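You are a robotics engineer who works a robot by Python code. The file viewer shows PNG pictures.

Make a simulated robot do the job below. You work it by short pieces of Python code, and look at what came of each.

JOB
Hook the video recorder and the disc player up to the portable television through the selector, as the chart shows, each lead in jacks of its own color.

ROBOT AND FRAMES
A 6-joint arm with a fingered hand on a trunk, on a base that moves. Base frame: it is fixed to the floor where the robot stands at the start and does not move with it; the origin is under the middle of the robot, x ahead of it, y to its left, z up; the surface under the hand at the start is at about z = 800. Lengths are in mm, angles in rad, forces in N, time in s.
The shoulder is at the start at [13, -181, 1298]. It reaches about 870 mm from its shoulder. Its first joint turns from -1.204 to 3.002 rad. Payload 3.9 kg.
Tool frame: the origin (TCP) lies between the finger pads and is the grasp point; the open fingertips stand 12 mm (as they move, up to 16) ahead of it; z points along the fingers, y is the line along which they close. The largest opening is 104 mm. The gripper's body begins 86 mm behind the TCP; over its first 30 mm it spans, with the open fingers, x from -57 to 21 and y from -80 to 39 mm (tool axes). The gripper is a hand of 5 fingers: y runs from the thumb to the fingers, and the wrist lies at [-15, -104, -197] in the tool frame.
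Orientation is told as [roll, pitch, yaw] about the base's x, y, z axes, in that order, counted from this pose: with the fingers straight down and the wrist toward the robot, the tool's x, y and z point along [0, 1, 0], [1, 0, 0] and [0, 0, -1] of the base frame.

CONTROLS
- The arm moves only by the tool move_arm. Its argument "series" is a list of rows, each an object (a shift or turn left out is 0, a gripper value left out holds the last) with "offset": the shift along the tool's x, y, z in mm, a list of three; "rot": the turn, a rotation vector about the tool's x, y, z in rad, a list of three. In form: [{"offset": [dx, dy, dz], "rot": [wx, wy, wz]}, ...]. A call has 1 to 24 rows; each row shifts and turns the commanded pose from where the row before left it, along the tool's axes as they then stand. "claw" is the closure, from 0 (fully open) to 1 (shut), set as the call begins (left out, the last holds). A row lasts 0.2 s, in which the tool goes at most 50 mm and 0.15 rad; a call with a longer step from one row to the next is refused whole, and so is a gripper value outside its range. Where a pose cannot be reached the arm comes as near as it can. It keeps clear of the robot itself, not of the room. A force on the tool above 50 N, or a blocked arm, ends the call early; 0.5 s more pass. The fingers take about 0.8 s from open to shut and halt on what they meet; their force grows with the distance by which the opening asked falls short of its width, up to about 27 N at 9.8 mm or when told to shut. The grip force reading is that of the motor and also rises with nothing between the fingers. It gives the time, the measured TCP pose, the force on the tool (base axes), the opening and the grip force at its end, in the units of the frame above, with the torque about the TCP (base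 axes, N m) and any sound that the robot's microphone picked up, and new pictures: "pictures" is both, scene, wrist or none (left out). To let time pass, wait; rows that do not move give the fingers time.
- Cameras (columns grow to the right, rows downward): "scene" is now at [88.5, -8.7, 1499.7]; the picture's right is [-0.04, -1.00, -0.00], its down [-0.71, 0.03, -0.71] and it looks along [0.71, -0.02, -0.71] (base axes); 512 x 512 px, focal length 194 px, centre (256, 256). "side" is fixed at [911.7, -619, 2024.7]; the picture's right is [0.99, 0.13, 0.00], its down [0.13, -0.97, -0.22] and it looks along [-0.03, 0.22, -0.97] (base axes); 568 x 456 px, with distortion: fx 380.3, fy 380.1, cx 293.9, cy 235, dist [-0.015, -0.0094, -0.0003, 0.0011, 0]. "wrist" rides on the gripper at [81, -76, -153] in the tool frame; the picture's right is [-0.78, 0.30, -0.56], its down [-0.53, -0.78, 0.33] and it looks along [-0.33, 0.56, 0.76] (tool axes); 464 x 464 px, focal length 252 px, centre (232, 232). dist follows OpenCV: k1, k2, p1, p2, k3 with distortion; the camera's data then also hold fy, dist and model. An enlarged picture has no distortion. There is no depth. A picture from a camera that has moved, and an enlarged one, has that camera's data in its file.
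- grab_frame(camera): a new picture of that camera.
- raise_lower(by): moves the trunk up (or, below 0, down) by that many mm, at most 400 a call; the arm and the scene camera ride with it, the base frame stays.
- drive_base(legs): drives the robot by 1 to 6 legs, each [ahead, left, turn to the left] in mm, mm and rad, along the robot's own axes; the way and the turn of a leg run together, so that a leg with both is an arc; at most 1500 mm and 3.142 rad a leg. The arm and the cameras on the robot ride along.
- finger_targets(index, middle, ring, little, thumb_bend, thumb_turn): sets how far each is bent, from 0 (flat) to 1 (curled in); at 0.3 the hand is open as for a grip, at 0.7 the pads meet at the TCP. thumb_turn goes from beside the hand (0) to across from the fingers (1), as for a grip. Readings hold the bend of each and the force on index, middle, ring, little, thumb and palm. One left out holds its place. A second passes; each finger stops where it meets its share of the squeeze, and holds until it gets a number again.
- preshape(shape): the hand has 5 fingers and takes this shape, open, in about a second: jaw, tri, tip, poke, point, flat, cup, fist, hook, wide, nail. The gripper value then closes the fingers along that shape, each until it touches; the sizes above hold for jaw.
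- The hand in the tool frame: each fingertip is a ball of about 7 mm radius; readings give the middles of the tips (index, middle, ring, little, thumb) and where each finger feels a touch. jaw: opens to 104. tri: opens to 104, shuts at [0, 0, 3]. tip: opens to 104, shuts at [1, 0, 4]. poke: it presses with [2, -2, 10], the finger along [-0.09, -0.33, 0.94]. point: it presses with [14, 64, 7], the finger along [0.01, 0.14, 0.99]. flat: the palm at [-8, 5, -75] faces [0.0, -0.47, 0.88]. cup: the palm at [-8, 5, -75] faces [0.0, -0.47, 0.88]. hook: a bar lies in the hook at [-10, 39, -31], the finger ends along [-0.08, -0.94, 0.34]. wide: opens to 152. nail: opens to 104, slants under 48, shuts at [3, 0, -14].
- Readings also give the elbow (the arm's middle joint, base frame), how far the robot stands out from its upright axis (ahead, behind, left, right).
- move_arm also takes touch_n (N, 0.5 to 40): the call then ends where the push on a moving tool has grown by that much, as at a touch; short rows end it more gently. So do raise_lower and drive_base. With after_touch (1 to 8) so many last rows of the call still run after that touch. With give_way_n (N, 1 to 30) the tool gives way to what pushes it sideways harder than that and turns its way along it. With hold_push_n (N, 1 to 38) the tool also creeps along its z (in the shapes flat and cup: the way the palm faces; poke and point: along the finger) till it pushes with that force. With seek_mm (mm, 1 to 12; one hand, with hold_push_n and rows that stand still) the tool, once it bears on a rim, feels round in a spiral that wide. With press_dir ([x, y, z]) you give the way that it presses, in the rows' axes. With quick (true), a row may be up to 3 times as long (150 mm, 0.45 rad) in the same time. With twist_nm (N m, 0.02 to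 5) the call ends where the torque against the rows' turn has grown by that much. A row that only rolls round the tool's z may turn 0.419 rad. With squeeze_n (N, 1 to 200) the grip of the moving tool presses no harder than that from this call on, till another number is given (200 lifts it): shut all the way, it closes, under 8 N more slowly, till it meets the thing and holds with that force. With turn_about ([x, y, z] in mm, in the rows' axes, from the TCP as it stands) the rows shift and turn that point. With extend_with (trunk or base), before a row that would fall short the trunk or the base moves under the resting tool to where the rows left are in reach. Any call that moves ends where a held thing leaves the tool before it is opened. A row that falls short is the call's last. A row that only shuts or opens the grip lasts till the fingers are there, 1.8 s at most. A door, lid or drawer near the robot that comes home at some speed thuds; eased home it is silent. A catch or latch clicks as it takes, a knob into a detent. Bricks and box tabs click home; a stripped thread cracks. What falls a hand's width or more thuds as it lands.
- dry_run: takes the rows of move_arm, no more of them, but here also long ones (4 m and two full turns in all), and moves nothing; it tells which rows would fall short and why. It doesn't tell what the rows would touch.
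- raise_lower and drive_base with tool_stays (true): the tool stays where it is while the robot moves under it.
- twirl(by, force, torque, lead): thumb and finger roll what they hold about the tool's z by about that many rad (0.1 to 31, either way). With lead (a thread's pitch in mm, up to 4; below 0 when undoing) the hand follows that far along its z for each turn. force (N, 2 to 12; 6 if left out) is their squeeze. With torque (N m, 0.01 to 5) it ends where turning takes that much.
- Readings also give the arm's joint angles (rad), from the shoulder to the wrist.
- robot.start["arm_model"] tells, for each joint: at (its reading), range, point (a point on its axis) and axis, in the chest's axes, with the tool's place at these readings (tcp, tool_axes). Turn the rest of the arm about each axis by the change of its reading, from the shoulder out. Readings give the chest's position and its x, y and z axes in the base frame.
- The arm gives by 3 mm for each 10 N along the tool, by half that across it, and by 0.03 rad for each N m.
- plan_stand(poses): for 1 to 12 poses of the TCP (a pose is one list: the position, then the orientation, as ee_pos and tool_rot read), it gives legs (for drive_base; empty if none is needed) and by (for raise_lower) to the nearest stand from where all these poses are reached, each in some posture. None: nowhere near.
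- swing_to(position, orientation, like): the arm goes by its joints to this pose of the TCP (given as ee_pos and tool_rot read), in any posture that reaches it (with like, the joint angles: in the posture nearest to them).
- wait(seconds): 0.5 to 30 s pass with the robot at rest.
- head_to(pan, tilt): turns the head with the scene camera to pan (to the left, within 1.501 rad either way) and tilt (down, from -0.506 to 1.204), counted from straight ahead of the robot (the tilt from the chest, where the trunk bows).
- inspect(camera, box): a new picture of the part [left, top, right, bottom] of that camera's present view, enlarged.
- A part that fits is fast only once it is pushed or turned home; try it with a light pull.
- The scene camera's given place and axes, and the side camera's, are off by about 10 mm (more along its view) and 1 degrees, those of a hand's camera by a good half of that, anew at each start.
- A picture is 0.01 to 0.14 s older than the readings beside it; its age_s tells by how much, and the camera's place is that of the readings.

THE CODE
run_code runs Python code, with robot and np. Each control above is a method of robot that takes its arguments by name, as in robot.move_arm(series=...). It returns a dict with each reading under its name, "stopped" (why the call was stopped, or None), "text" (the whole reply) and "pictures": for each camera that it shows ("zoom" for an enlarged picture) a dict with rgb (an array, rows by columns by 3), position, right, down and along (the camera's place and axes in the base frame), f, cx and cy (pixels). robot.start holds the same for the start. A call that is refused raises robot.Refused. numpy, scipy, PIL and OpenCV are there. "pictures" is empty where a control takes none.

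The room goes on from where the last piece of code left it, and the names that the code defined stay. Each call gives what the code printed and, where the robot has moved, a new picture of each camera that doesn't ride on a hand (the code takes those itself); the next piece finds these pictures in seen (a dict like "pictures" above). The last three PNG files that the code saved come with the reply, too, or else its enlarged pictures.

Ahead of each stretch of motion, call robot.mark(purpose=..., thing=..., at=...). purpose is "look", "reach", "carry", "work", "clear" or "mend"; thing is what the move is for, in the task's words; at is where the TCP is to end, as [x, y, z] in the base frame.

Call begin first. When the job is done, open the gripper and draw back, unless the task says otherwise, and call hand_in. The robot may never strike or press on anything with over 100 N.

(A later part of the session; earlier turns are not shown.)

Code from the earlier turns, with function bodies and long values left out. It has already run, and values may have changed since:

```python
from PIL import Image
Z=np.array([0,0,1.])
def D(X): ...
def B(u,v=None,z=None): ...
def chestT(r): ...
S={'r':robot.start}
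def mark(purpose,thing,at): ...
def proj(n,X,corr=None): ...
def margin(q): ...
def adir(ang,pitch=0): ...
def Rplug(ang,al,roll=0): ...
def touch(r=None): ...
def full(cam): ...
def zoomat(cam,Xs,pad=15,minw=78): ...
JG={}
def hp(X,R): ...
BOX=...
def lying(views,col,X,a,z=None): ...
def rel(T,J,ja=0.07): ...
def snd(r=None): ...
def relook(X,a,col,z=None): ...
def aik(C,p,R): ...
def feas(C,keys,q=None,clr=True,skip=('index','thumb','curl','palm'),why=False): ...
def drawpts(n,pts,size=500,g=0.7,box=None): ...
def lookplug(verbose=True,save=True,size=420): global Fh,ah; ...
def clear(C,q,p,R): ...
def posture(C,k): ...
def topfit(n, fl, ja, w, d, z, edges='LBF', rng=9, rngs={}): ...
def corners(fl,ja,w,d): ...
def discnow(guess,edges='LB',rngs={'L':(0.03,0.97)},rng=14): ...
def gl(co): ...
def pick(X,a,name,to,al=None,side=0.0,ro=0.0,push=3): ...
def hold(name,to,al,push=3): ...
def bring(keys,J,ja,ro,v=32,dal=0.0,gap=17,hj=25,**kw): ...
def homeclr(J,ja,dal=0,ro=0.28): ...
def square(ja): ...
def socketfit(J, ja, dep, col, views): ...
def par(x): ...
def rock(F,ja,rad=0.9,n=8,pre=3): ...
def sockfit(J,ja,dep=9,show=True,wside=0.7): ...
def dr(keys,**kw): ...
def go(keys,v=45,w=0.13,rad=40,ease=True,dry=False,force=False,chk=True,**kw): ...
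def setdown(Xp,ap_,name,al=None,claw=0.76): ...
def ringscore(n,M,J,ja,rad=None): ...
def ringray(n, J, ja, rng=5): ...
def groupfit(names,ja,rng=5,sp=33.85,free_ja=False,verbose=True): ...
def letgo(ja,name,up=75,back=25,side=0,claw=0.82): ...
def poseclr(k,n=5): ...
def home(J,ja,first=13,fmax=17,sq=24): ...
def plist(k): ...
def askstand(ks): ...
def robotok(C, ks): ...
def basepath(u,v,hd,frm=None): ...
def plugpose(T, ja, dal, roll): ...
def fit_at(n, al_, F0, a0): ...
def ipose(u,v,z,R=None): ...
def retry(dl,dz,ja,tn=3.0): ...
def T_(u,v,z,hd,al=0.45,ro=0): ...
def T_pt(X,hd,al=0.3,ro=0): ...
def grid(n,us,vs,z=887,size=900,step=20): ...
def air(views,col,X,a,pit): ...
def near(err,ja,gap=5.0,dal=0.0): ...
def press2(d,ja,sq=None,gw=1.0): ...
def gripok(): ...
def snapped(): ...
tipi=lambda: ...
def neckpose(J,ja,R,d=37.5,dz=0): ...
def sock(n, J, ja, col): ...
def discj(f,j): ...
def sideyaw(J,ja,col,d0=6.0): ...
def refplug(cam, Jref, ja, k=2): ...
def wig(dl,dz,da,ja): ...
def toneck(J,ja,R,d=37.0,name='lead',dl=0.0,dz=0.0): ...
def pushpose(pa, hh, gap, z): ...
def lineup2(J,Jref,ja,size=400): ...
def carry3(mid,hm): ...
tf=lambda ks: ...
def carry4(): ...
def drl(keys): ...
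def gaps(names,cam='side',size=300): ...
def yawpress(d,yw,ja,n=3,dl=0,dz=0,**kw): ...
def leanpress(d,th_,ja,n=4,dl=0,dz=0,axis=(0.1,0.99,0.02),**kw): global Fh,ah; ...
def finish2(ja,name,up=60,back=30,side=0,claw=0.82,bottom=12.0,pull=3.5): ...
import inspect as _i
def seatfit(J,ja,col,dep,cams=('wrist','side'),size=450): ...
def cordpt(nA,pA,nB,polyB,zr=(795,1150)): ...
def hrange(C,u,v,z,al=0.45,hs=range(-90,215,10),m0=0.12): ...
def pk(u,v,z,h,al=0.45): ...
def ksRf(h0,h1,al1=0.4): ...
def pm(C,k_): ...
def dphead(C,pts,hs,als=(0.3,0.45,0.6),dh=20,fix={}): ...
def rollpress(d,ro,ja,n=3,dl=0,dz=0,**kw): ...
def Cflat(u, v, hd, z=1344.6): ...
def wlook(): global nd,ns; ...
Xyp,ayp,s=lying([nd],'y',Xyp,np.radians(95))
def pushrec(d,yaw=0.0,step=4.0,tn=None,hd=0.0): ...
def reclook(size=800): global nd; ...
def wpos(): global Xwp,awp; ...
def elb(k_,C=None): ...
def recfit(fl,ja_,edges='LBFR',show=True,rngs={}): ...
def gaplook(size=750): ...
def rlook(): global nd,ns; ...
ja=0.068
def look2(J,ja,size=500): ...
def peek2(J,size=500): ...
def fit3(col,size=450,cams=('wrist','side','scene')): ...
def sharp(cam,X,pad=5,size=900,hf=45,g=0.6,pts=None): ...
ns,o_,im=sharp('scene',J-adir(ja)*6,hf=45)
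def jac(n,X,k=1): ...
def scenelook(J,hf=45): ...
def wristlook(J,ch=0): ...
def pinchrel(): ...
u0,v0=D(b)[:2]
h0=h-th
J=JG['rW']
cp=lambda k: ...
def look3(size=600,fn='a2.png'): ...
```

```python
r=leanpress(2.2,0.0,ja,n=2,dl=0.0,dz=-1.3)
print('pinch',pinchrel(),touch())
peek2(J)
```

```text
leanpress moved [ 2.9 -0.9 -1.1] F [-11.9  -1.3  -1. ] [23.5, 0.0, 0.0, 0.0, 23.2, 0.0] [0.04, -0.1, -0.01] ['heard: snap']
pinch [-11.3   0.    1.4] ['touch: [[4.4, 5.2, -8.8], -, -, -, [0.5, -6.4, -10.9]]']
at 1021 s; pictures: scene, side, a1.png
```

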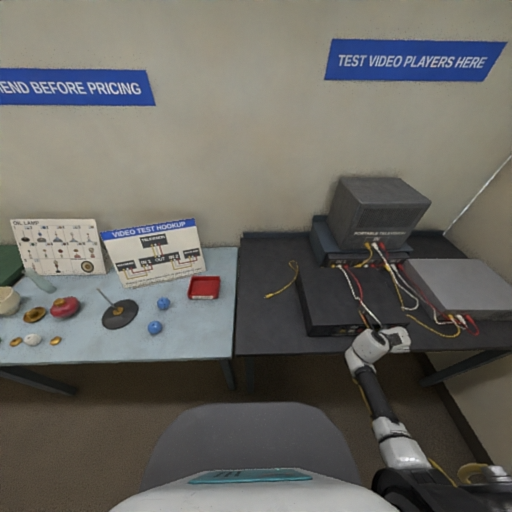

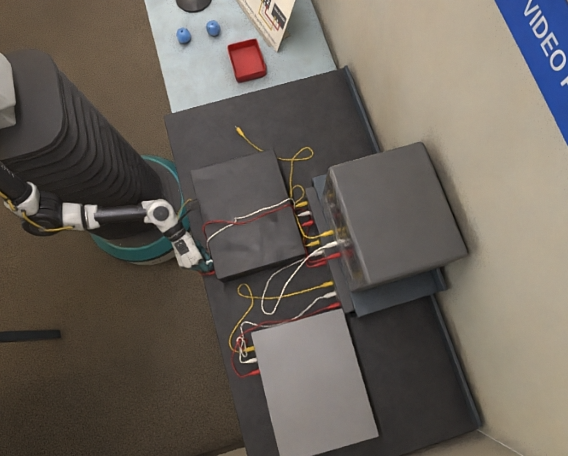

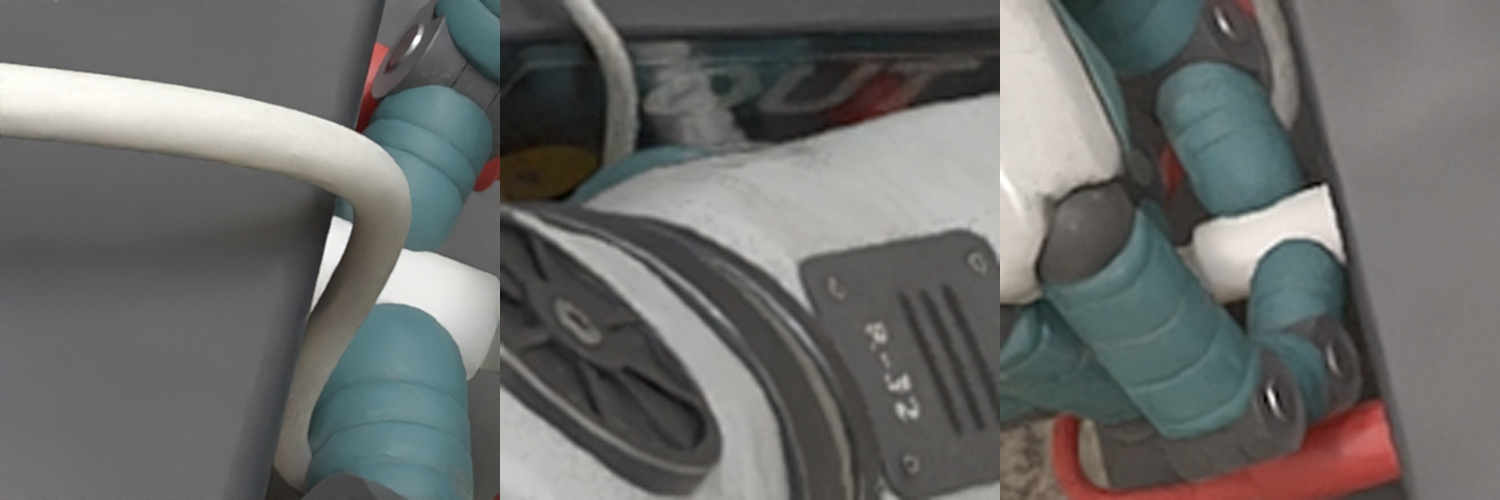

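```python
finish2(ja,'white lead of the recorder',up=100,back=25,side=20,claw=0.85,bottom=11.0,pull=4.5)
n2=zoomat('scene',[JG['rY'],JG['rR']-adir(ja)*90,B(500,-500,900)],pad=8);n3=zoomat('side',[JG['rR']-adir(ja)*120,B(850,-350,800),B(600,-200,800)],pad=10)
Image.fromarray(np.hstack([drawpts(n2,[],800),drawpts(n3,[],800)])).save('a1.png')
```

```text
pull [ 2.7 -0.4 -3.4] [23.5, 0.0, 0.0, 0.0, 24.6, 0.0] []
open gap 16.5 [0.1, 0.0, 0.0, 0.1, 0.0, 0.0] [-0.8 -1.3  0.8] []
[]
at 1026 s; pictures: scene, side, a1.png
```

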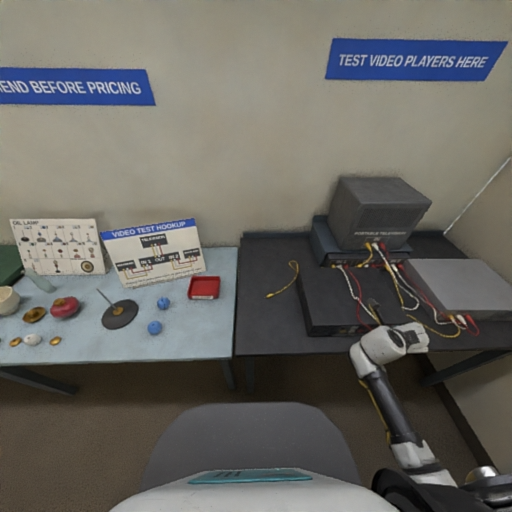

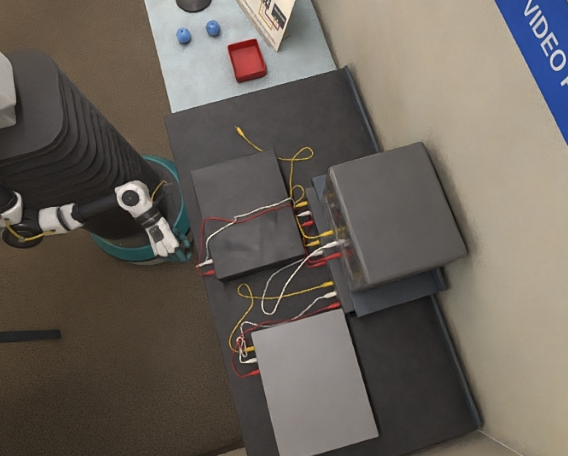

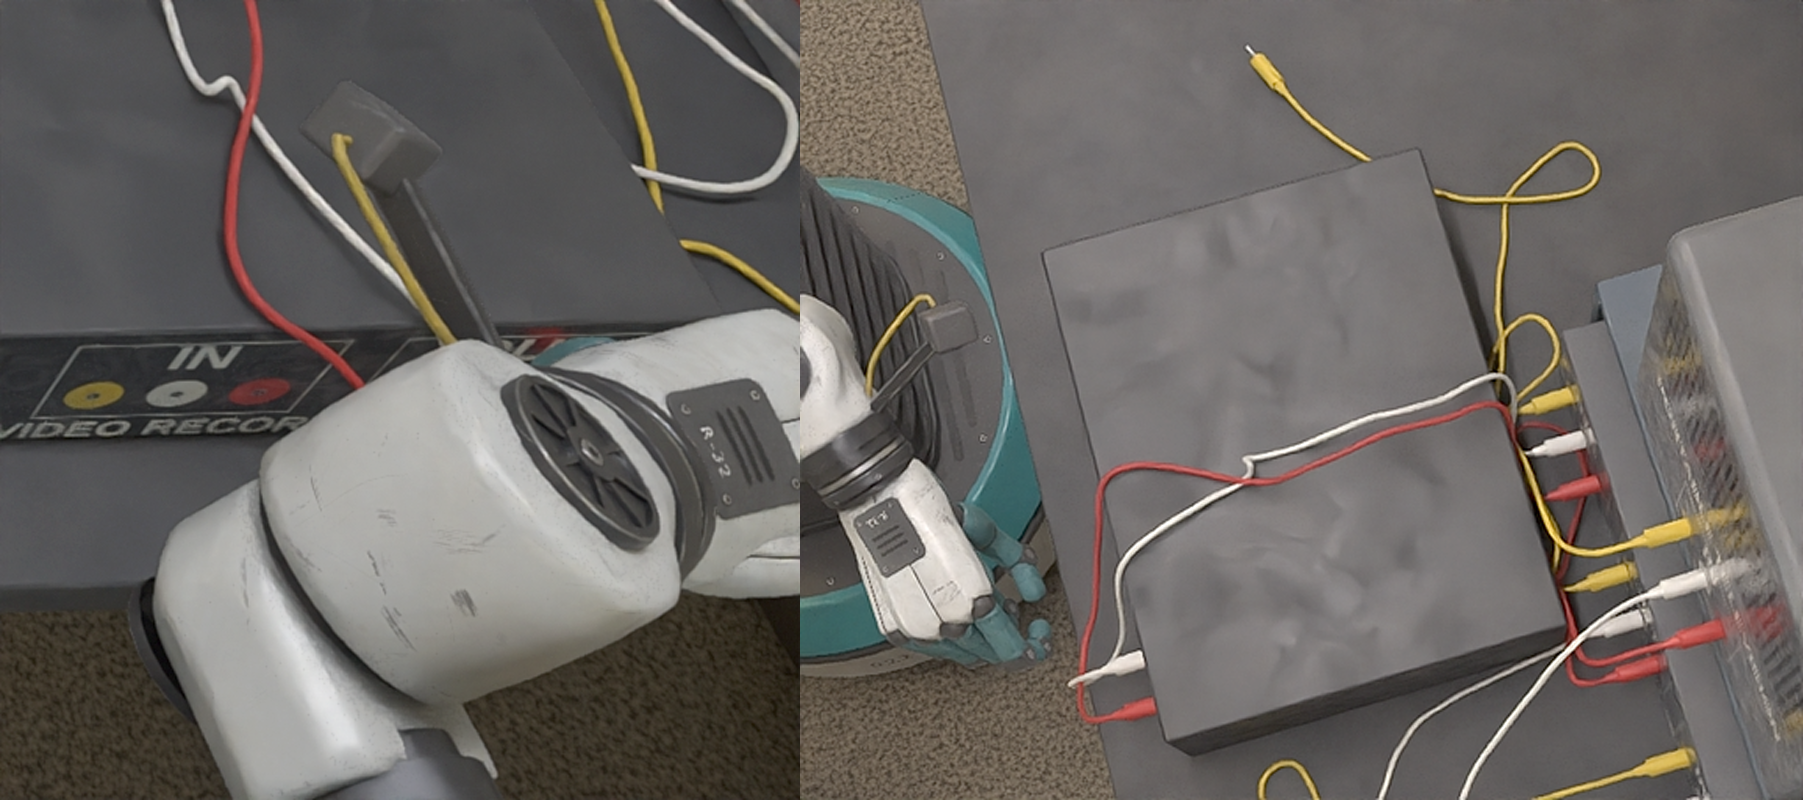

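```python
na=zoomat('side',[B(760,-520,830)],pad=10);nb=zoomat('side',[B(780,-380,802)],pad=10);nc=zoomat('scene',[B(780,-380,802),B(760,-540,850)],pad=8)
Image.fromarray(np.hstack([drawpts(na,[],800),drawpts(nb,[],800)])).save('a1.png')
nw=full('wrist')
Image.fromarray(np.hstack([drawpts(nc,[],800),drawpts(nw,proj(nw,np.array([JG['rY'],JG['rW'],JG['rR']])),800)])).save('a2.png')
for k_,b_ in BOX.items(): print(k_,b_)
```

```text
desk {'o': array([362.26,  29.51,   0.  ]), 'a': array([0.91, 0.41, 0.  ]), 'b': array([ 0.41, -0.91,  0.  ]), 'lo': array([  0,   0, 770]), 'hi': array([ 690, 1230,  802])}
rec {'o': array([ 528.52, -203.48,    0.  ]), 'a': array([0.91, 0.42, 0.  ]), 'b': array([ 0.42, -0.91,  0.  ]), 'lo': array([  0,   0, 800]), 'hi': array([275, 358, 895])}
sel {'o': array([ 897.11, -212.99,    0.  ]), 'a': array([0.91, 0.41, 0.  ]), 'b': array([ 0.41, -0.91,  0.  ]), 'lo': array([  0,   0, 800]), 'hi': array([200, 400, 894])}
riser {'o': array([ 915.86, -181.53,    0.  ]), 'a': array([0.91, 0.41, 0.  ]), 'b': array([ 0.41, -0.91,  0.  ]), 'lo': array([  0,   0, 800]), 'hi': array([260, 440, 916])}
tv {'o': array([ 949.84, -253.19,    0.  ]), 'a': array([0.91, 0.41, 0.  ]), 'b': array([ 0.41, -0.91,  0.  ]), 'lo': array([  0,   0, 912]), 'hi': array([ 245,  290, 1170])}
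disc {'o': array([ 800.02, -667.08,    0.  ]), 'a': array([0.92, 0.38, 0.  ]), 'b': array([ 0.38, -0.92,  0.  ]), 'lo': array([  0,   0, 800]), 'hi': array([275, 362, 888])}
wallR {'o': array([   16.77, -1486.51,     0.  ]), 'a': array([0.91, 0.41, 0.  ]), 'b': array([ 0.41, -0.91,  0.  ]), 'lo': array([0, 0, 0]), 'hi': array([2000,  100, 2500])}
wallB {'o': array([966.03, 357.34,   0.  ]), 'a': array([0.91, 0.41, 0.  ]), 'b': array([ 0.41, -0.91,  0.  ]), 'lo': array([0, 0, 0]), 'hi': array([ 100, 1500, 2500])}
at 1026 s; pictures: a2.png
```

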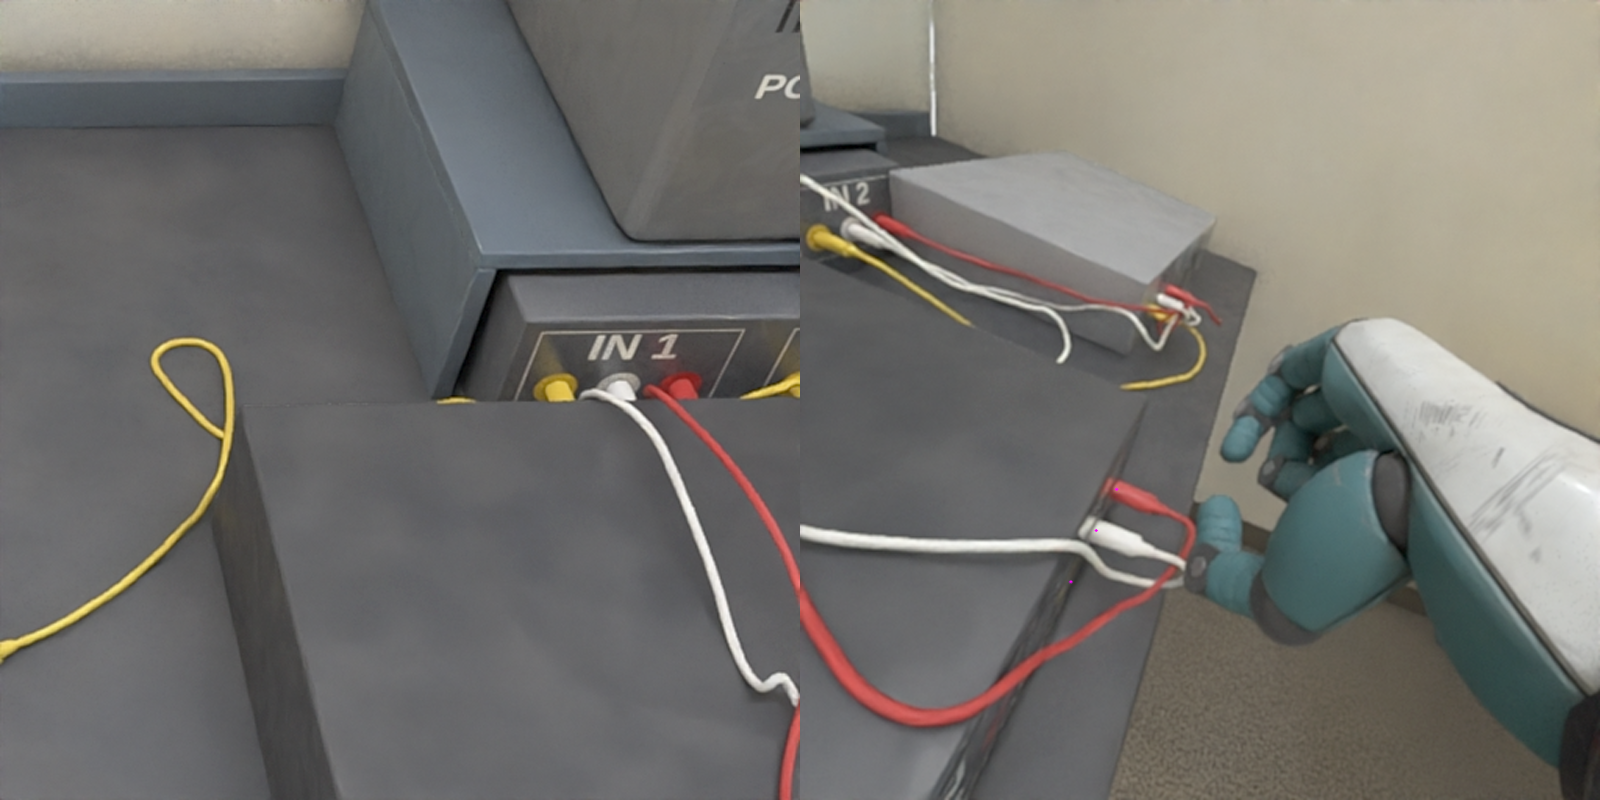

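```python
Image.fromarray(np.hstack([drawpts(na,[],700),drawpts(nb,[],700)])).save('a3.png')
```

```text
at 1026 s; pictures: a3.png
```

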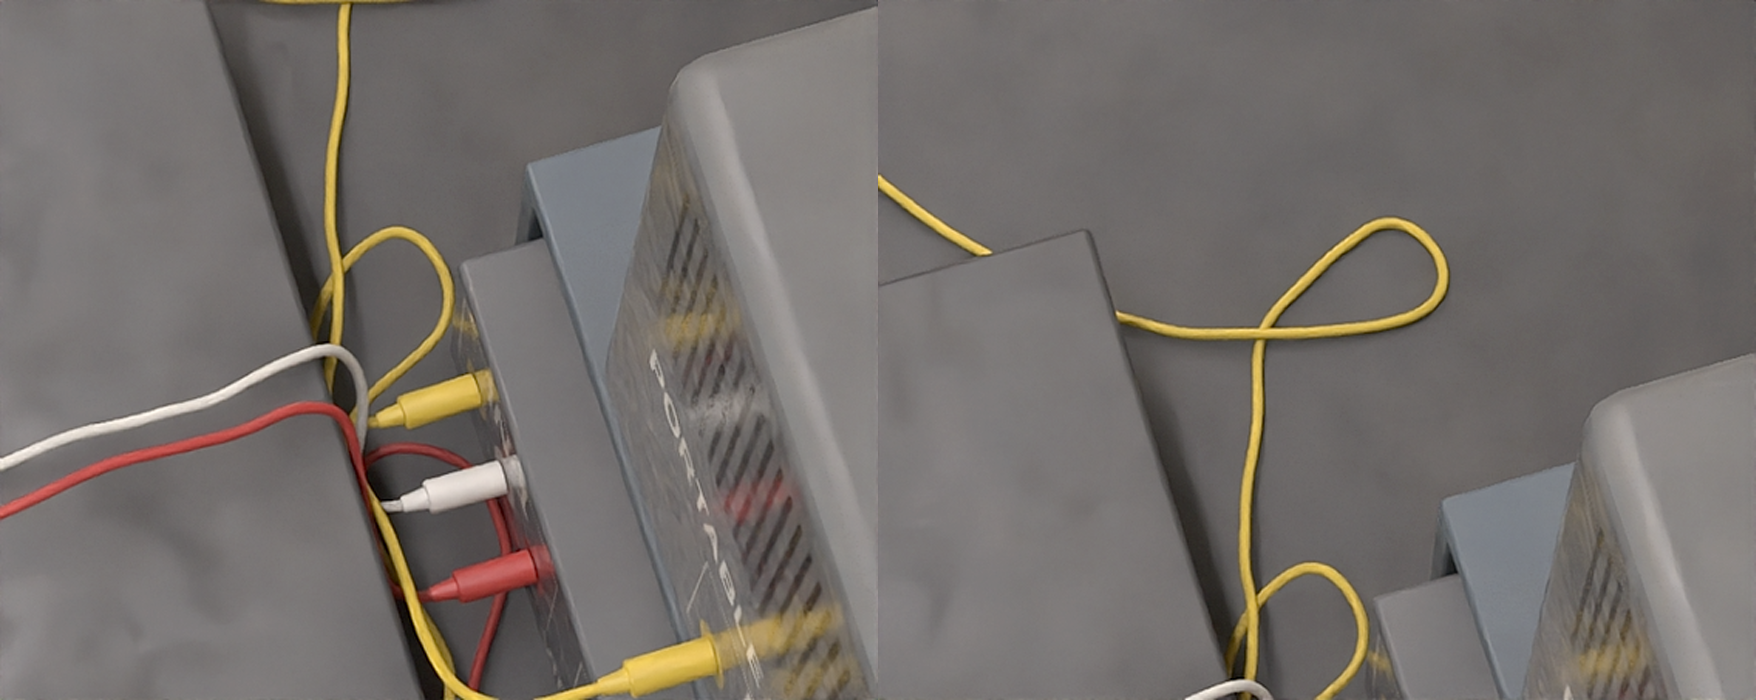

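```python
JY=JG['rY']+adir(ja)*3.0
nw=zoomat('wrist',[JY+Z*70,JG['rR']-adir(ja)*70,JY-adir(ja)*70+adir(ja+np.pi/2)*50],pad=15);nd=zoomat('side',[JY-adir(ja)*25+Z*20],pad=8)
ax_=np.array([JY-adir(ja)*d for d in (0,14,28,46,66)])
Image.fromarray(np.hstack([drawpts(nw,proj(nw,ax_),800),drawpts(nd,proj(nd,ax_),800)])).save('a1.png')
```

```text
at 1026 s; pictures: a1.png
```

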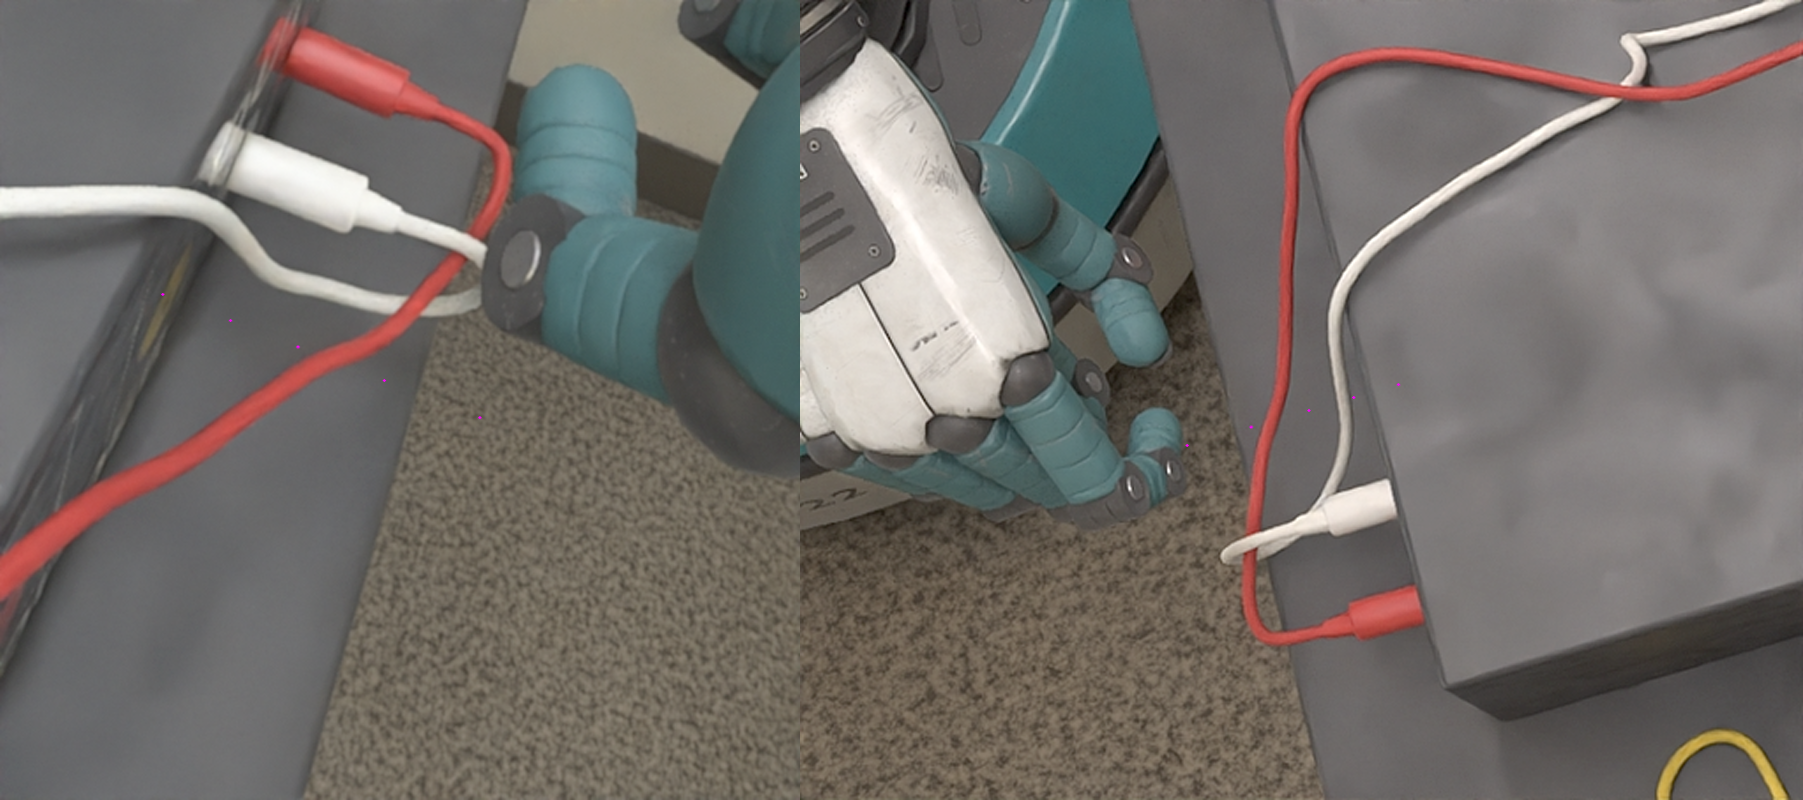

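```python
kw_=464/800;kd_=456/800
wW=[(0,202),(100,200),(180,203),(215,215),(245,248),(275,275),(330,289),(400,305),(440,308),(478,300)]
wD=[(1560,125),(1460,185),(1400,225),(1358,262),(1338,305),(1337,360),(1345,420),(1340,470),(1325,500),(1285,535),(1255,555),(1230,556)]
rW_=[(0,575),(80,510),(180,462),(250,415),(310,370),(380,338),(420,300),(465,250),(500,190),(500,150),(450,115)]
rD=[(1330,65),(1300,100),(1292,200),(1285,300),(1282,390),(1262,460),(1252,540),(1250,610),(1270,638),(1325,630)]
for nm_,pw,pd in (('white',wW,wD),('red',rW_,rD)):
    print(nm_)
    for a,b in pw:
        X,d=cordpt(nw,(a*kw_,b*kw_),nd,[((x-800)*kd_,y*kd_) for x,y in pd],zr=(798,930));print('  ',rel(X,JY,ja).round(0),round(d,1))
```

```text
white
   [20. 29. 62.] 0.4
   [ 8. 23. 62.] 0.2
   [-1. 15. 55.] 0.3
   [-6.  8. 44.] 0.4
   [-12.  -1.  24.] 0.2
   [-18. -11.   1.] 0.2
   [-30. -24. -17.] 0.2
   [-47. -31. -25.] 0.3
   [-56. -34. -25.] 0.2
   [-63. -35. -18.] 0.3
red
   [-3. 67. 50.] 0.4
   [-8. 55. 45.] 0.4
   [-17.  39.  30.] 0.3
   [-24.  24.  20.] 0.3
   [-31.   8.   9.] 0.2
   [-43.  -8.  -1.] 0.3
   [-48. -20.  -3.] 0.2
   [-55. -37.  -6.] 0.1
   [-59. -54.  -3.] 0.0
   [-54. -51.  13.] 0.1
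   [-38. -29.  45.] 0.3
at 1026 s; pictures: none, as the robot has not moved
```

```python
nd=zoomat('side',[Xyp],pad=12);Xy,ay,s=lying([nd],'y',Xyp,np.radians(105),z=806.2);print(D(Xy).round(1),np.degrees(ay).round(1),s)
hy=np.degrees(ay)
for z in (1345,1310,1275,1245):
    C=Cflat(u0,v0,h0,z);print(z,[(al_,ro_,round(pm(C,T_(*D(Xy)[:2],806.2,hy,al_,ro_)),2)) for al_,ro_ in ((0.45,0),(0.4,0),(0.35,0),(0.4,0.1))],feas(C,pk(*D(Xy)[:2],806.2,hy,0.42),why=True))
C=chestT(S['r'])
for p_ in [(660,-250,950),(690,-300,1050),(680,-370,1130),(620,-450,1160),(520,-520,1130),(420,-580,1050),(340,-620,960),(320,-560,940),(330,-660,930)]:
    l=[h_ for h_ in range(-60,140,5) if pm(C,T_(*p_,h_,0.42))>0.2];print(p_,(min(l),max(l)) if l else None,round(np.linalg.norm(np.array(p_)-[720,-541,841])),round(np.linalg.norm(np.array(p_)-[718,-520,901])))
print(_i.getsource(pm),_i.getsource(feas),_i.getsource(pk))
```

```text
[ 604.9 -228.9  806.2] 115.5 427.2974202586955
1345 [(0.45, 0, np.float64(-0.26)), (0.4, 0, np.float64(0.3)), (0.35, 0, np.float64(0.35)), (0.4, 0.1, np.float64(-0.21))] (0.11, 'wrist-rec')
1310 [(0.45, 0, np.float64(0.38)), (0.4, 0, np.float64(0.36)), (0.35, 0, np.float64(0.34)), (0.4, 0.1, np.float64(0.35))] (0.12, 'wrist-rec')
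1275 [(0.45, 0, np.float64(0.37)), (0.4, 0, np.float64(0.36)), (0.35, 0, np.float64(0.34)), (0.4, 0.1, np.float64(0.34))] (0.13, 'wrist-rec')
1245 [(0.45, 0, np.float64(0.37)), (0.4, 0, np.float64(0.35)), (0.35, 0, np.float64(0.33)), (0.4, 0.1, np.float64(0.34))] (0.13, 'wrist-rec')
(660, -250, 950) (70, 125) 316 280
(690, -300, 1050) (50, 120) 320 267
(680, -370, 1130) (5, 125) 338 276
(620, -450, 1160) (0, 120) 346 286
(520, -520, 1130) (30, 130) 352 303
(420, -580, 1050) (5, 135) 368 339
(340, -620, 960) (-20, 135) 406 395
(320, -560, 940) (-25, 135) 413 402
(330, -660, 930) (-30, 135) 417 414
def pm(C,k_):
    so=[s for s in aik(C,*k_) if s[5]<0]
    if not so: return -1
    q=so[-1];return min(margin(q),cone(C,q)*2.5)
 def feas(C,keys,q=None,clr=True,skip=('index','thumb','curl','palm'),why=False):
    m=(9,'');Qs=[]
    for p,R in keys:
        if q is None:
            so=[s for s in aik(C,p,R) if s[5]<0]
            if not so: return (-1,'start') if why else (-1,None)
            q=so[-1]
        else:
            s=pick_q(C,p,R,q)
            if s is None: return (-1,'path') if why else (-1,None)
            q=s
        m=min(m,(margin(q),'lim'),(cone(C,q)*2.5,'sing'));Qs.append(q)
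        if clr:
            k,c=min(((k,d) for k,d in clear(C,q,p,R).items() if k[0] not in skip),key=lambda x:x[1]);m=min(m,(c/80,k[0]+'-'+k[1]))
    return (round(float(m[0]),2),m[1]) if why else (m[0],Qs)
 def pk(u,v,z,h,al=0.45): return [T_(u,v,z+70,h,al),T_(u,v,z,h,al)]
at 1026 s; pictures: 3021_zoom.png
```

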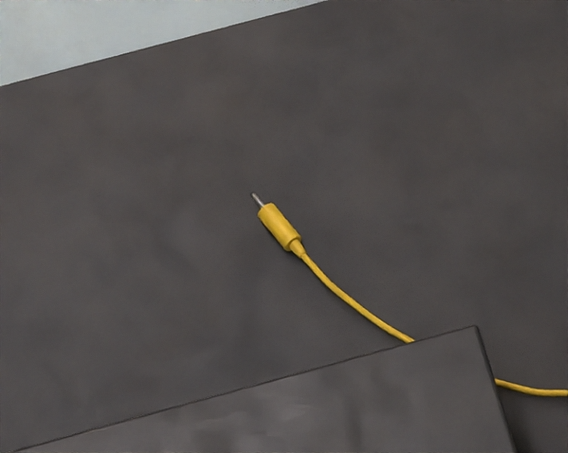

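```python
C=Cflat(u0,v0,h0,1300)
for al_,ro_ in ((0.45,0),(0.45,0.1),(0.4,0),(0.4,0.1),(0.36,0.05)):
    k=T_(*D(Xy)[:2],806.2,hy,al_,ro_);so=[s for s in aik(C,*k) if s[5]<0];q_=so[-1]
    print(al_,ro_,round(margin(q_),2),[(k_[0]+'-'+k_[1],int(d)) for k_,d in sorted(clear(C,q_,*k).items(),key=lambda x:x[1])[:6]])
for z in (1345,1300):
  C=Cflat(u0,v0,h0,z)
  for p_ in [(660,-250,930),(730,-290,970),(740,-380,990),(700,-420,990),(620,-440,990),(530,-460,990),(450,-540,990),(380,-640,960),(340,-690,940)]:
    l=[h_ for h_ in range(-60,140,5) if pm(C,T_(*p_,h_,0.42))>0.2];print(z,p_,(min(l),max(l)) if l else None,round(np.linalg.norm(np.array(p_)-[718,-520,901])))
```

```text
0.45 0 0.38 [('curl-desk', 2), ('thumb-desk', 5), ('index-desk', 5), ('wrist-rec', 6), ('neck-rec', 7), ('palm-rec', 13)]
0.45 0.1 0.36 [('curl-desk', 0), ('index-desk', 3), ('thumb-desk', 8), ('neck-rec', 15), ('palm-rec', 16), ('wrist-rec', 16)]
0.4 0 0.36 [('curl-desk', 4), ('thumb-desk', 5), ('index-desk', 5), ('wrist-rec', 11), ('neck-rec', 14), ('palm-rec', 17)]
0.4 0.1 0.35 [('curl-desk', 2), ('index-desk', 3), ('thumb-desk', 8), ('neck-rec', 21), ('palm-rec', 22), ('wrist-rec', 22)]
0.36 0.05 0.34 [('index-desk', 4), ('curl-desk', 4), ('thumb-desk', 7), ('wrist-rec', 21), ('neck-rec', 23), ('palm-rec', 24)]
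1345 (660, -250, 930) (70, 120) 278
1345 (730, -290, 970) (35, 95) 240
1345 (740, -380, 990) (20, 85) 167
1345 (700, -420, 990) (-5, 100) 135
1345 (620, -440, 990) (-40, 130) 155
1345 (530, -460, 990) (-25, 135) 216
1345 (450, -540, 990) (-20, 135) 283
1345 (380, -640, 960) (-25, 135) 363
1345 (340, -690, 940) (-35, 135) 416
1300 (660, -250, 930) (70, 130) 278
1300 (730, -290, 970) (40, 100) 240
1300 (740, -380, 990) (10, 95) 167
1300 (700, -420, 990) (-10, 105) 135
1300 (620, -440, 990) (-30, 135) 155
1300 (530, -460, 990) (-15, 135) 216
1300 (450, -540, 990) (-5, 135) 283
1300 (380, -640, 960) (-15, 135) 363
1300 (340, -690, 940) (-25, 135) 416
at 1026 s; pictures: none, as the robot has not moved
```

```python
Ry=Rplug(ay,0.38,0.05)
ks=[T_(410,-610,990,12,0.40,-0.2),T_(480,-450,1020,55,0.4,0),T_(570,-290,985,100,0.38,0.05),hp(Xy+Z*90,Ry),hp(Xy+Z*42,Ry)]
go(ks+[hp(Xy,Ry)],dry=True)
```

```text
robot: ok
n 19 err 0 margin 0.23 maxdq 0.24 end [ 0.72 -0.05  0.    0.58  0.6  -0.91 -0.5 ] | clear [('curl-desk', 4, 18), ('index-desk', 4, 18), ('thumb-desk', 7, 18), ('wrist-rec', 18, 18), ('neck-rec', 20, 18)]
  min cone 0.15
at 1026 s; pictures: scene, side
```

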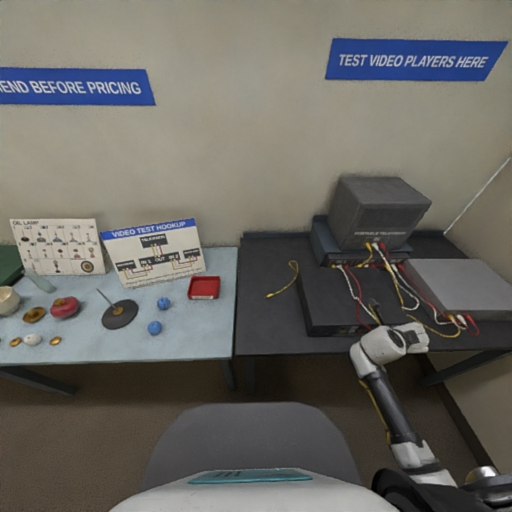

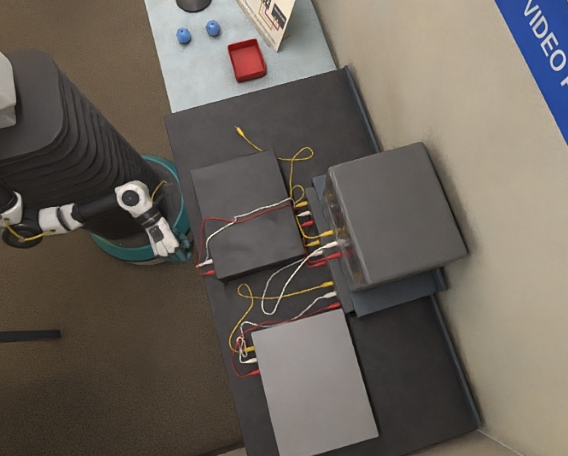

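```python
mark('reach','yellow lead of the recorder',Xy)
r=go(ks,v=42,w=0.12,rad=30,claw=0.79)
Xy,ay=relook(Xy,ay,'y');print(touch(),r['force'])
n2=zoomat('scene',[JG['rY'],JG['rR']-adir(ja)*90,B(500,-500,900)],pad=8);n3=zoomat('side',[Xy,B(480,-380,900)],pad=25)
Image.fromarray(np.hstack([drawpts(n2,[],700),drawpts(n3,[],700)])).save('a2.png')
```

```text
plug [ 607.8 -228.5  806.2] 116.8 shift [-0.8 -2.8  0. ] score 302
[] [0.2, -0.1, -1.0]
at 1030 s; pictures: scene, side, a1.png, a2.png
```

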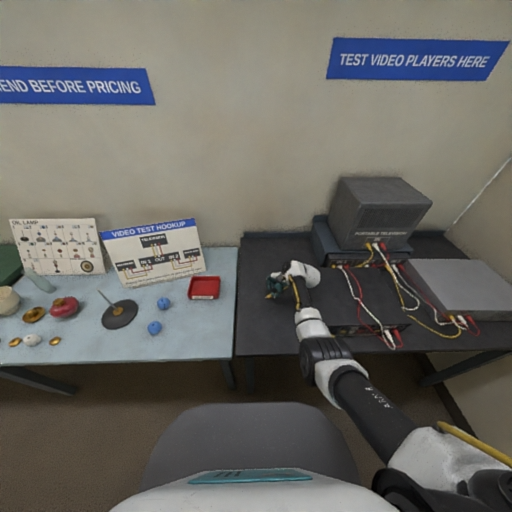

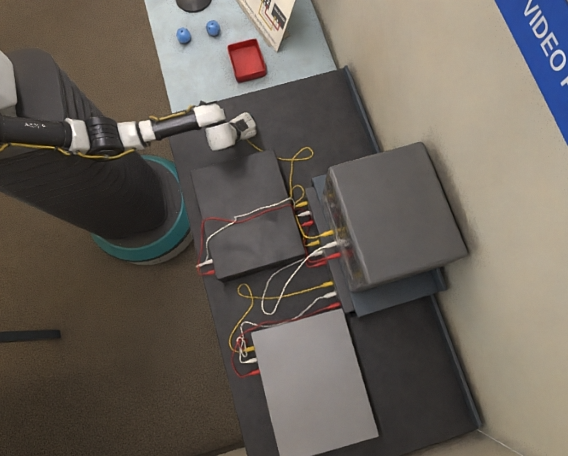

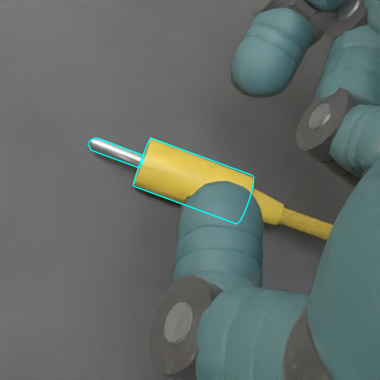

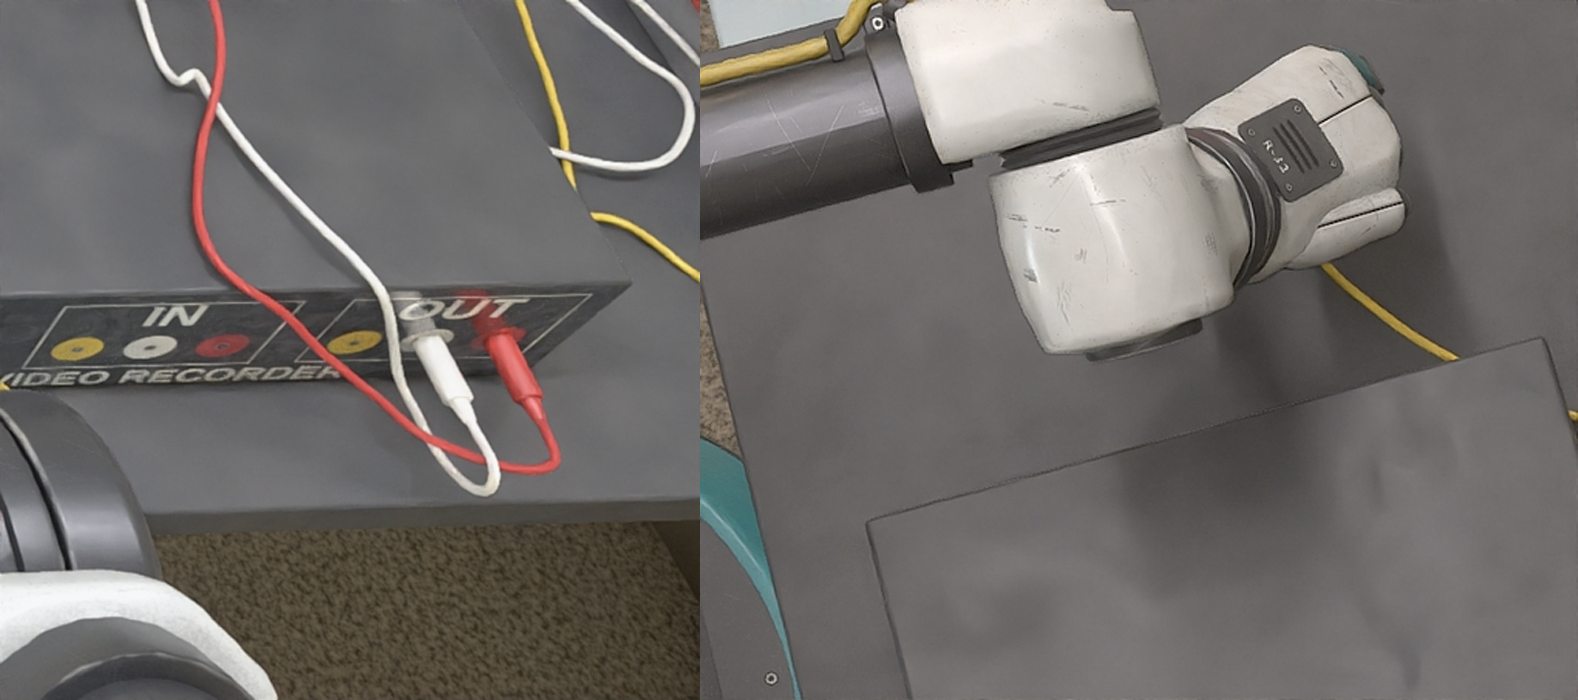

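```python
J=JG['rY']+adir(ja)*3.0
print(poseclr(hp(Xy,Rplug(ay,0.40,0.05))))
ok=pick(Xy-adir(ay)*1.2,ay,'yellow lead of the recorder',J-adir(ja)*45,al=0.40,ro=0.05);print(ok)
```

```text
(np.float64(0.09), [('curl-desk', 3), ('index-desk', 4), ('thumb-desk', 7), ('wrist-rec', 15), ('neck-rec', 17)])
down G [ 609.  -230.8  807.3] [-1.5 -0.   1.1] [-1.0, 0.9, 3.4] ['touch: [[-3.4, 20.5, -8.8], -, -, -, -]']
shut G [ 610.1 -230.3  805.5] gap 7.2 [8.0, 0.0, 0.1, 0.0, 5.8, 0.0] ['touch: [[2.2, 5.6, -11.0], -, -, -, [2.3, -7.1, -14.3]]'] [0.7, -0.3, 3.4]
lifted [9.1, 0.1, 0.0, 0.0, 8.8, 0.1] ['touch: [[3.0, 4.8, -13.3], -, -, -, [2.9, -6.6, -14.0]]']
held [22.0]: ahead 19.9 off [-1.1  1.2  2.8] al 21.7 yaw -2.1
True
at 1036 s; pictures: scene, side, a1.png
```

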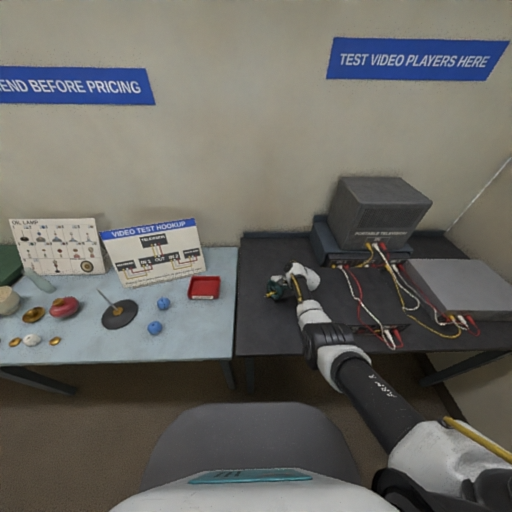

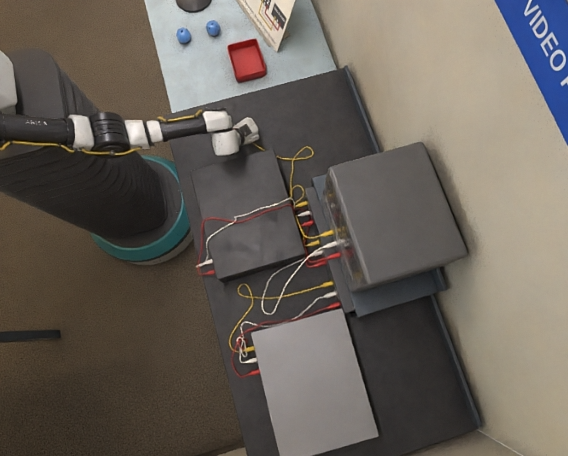

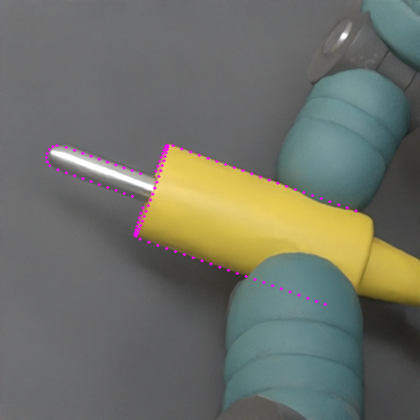

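```python
mark('carry','yellow lead of the recorder',J-adir(ja)*45)
ks=[T_(625,-235,900,113,0.42,0.03),T_(685,-280,1010,98,0.45),T_(695,-380,1070,85,0.5),T_(630,-440,1080,85,0.5)];go(ks,dry=True)
r=go(ks,v=28,w=0.1,rad=40);print(r['finger forces'],r['force'],snd())
lookplug(save=False)
def rlook2():
    global nd,ns
    nd=zoomat('side',[B(330,-760,880),B(860,-300,900),B(330,-420,900),B(760,-740,850)],pad=4);ns=zoomat('scene',[B(330,-760,840),B(820,-330,1100),B(400,-400,850)],pad=8)
    Image.fromarray(np.hstack([drawpts(nd,[],760),drawpts(ns,[],760)])).save('a1.png')
rlook2()
```

```text
robot: ok
n 11 err 0 margin 0.37 maxdq 0.18 end [ 0.57  0.43  0.    1.57  0.73 -1.4   0.38] | clear []
  min cone 0.19
[8.8, 0.1, 0.1, 0.1, 8.7, 0.0] [-0.7, 0.5, 0.2] []
held [21.4]: ahead 20.3 off [-1.2 -0.9  3.2] al 20.9 yaw -0.9
at 1040 s; pictures: scene, side, a1.png
```

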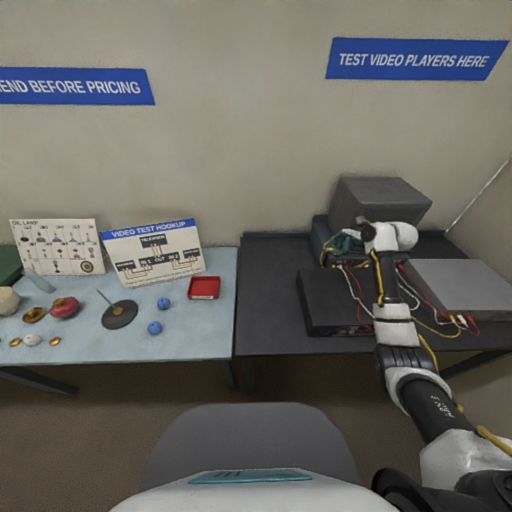

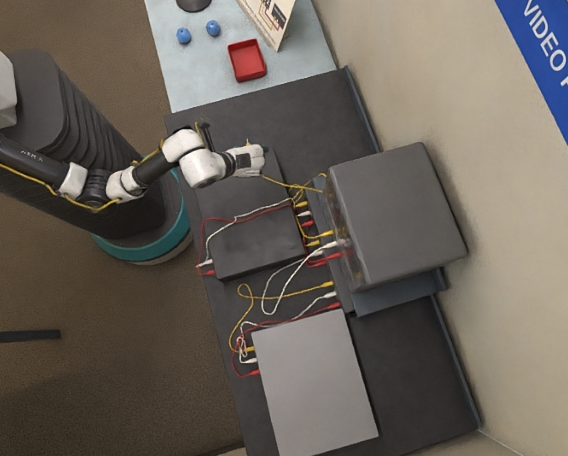

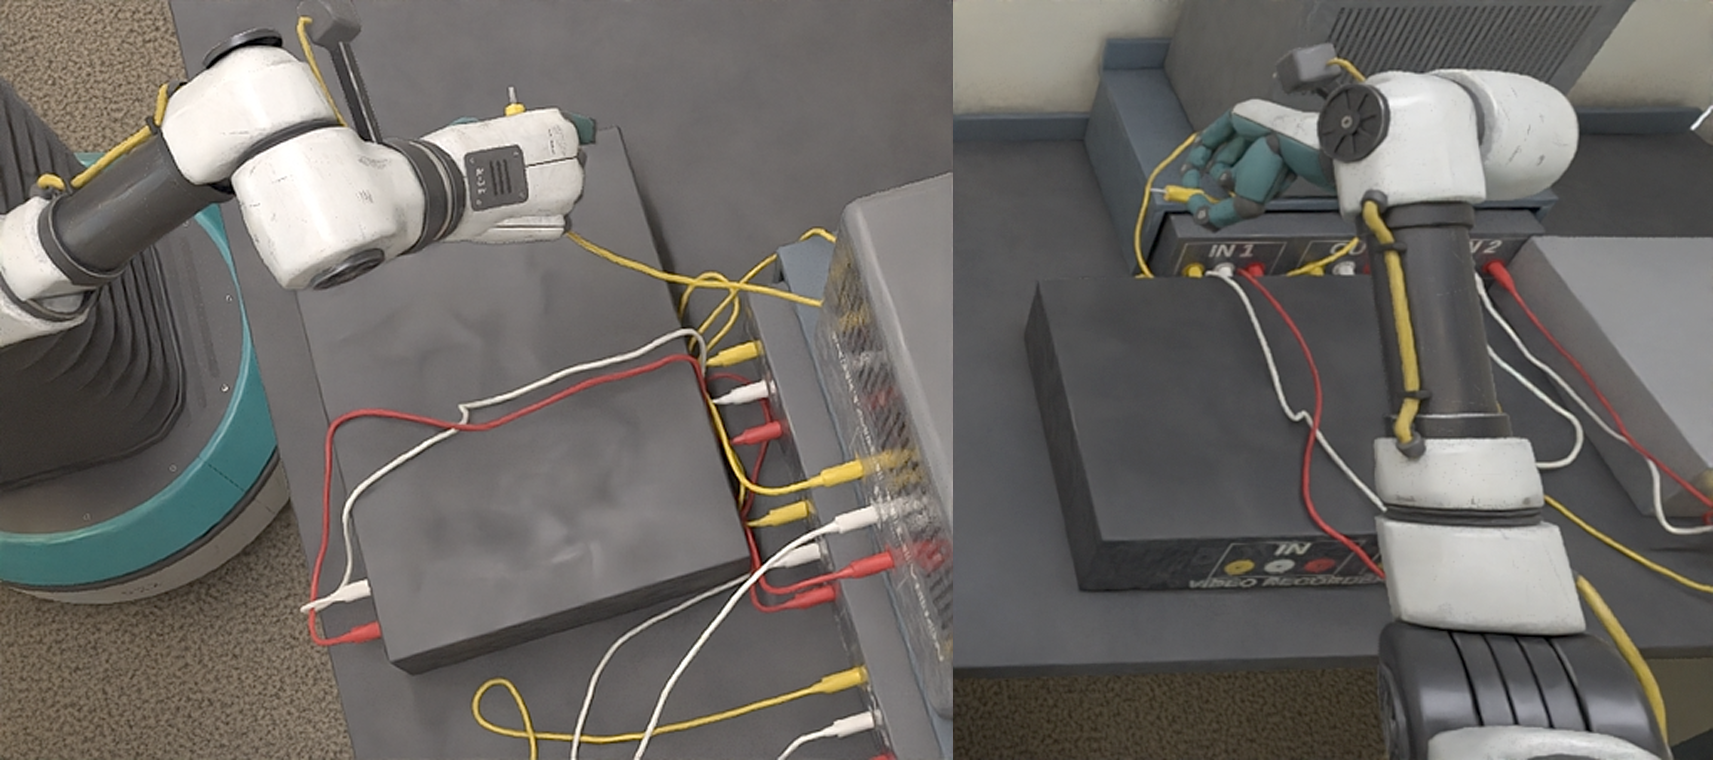

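```python
ks=[T_(520,-450,1065,80,0.48),T_(430,-490,1030,60,0.45),T_(385,-560,1000,30,0.43)];go(ks,dry=True)
r=go(ks,v=24,w=0.1,rad=40);print(r['finger forces'],r['force'],snd())
lookplug(save=False);rlook2()
```

```text
robot: would fall short: row 7, 8, 10 (row 7: the arm can't take that pose from this posture; short by 17.0 mm and 0.105 rad; no clear posture reaches the last pose from here; i
 row 6 err 3.5 [ 423. -504. 1010.]
 row 7 err 4.9 [ 413. -520. 1004.]
 row 8 err 5.3 [ 403. -536.  997.]
 row 9 err 4.7 [ 393. -552.  990.]
 row 10 err 4.3 [ 388. -559.  987.]
n 11 err 5.3 margin 0.23 maxdq 0.4 end [-0.74  1.2   0.    2.27 -0.   -1.15  2.28] | clear []
  min cone 0.0
Traceback (most recent call last):
  File "code556", line 3, in <module>
    r=go(ks,v=24,w=0.1,rad=40);print(r['finger forces'],r['force'],snd())
  File "code197", line 6, in go
    elif t!='ok': raise Exception('robot dry run: '+t)
                  ^^^^^^^^^^^^^^^^^^^^^^^^^^^^^^^^^^^^
Exception: robot dry run: would fall short: row 7, 8, 10 (row 7: the arm can't take that pose from this posture; short by 17.0 mm and 0.105 rad; no clear posture reaches the last pose from here; i
at 1040 s; pictures: scene, side
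```

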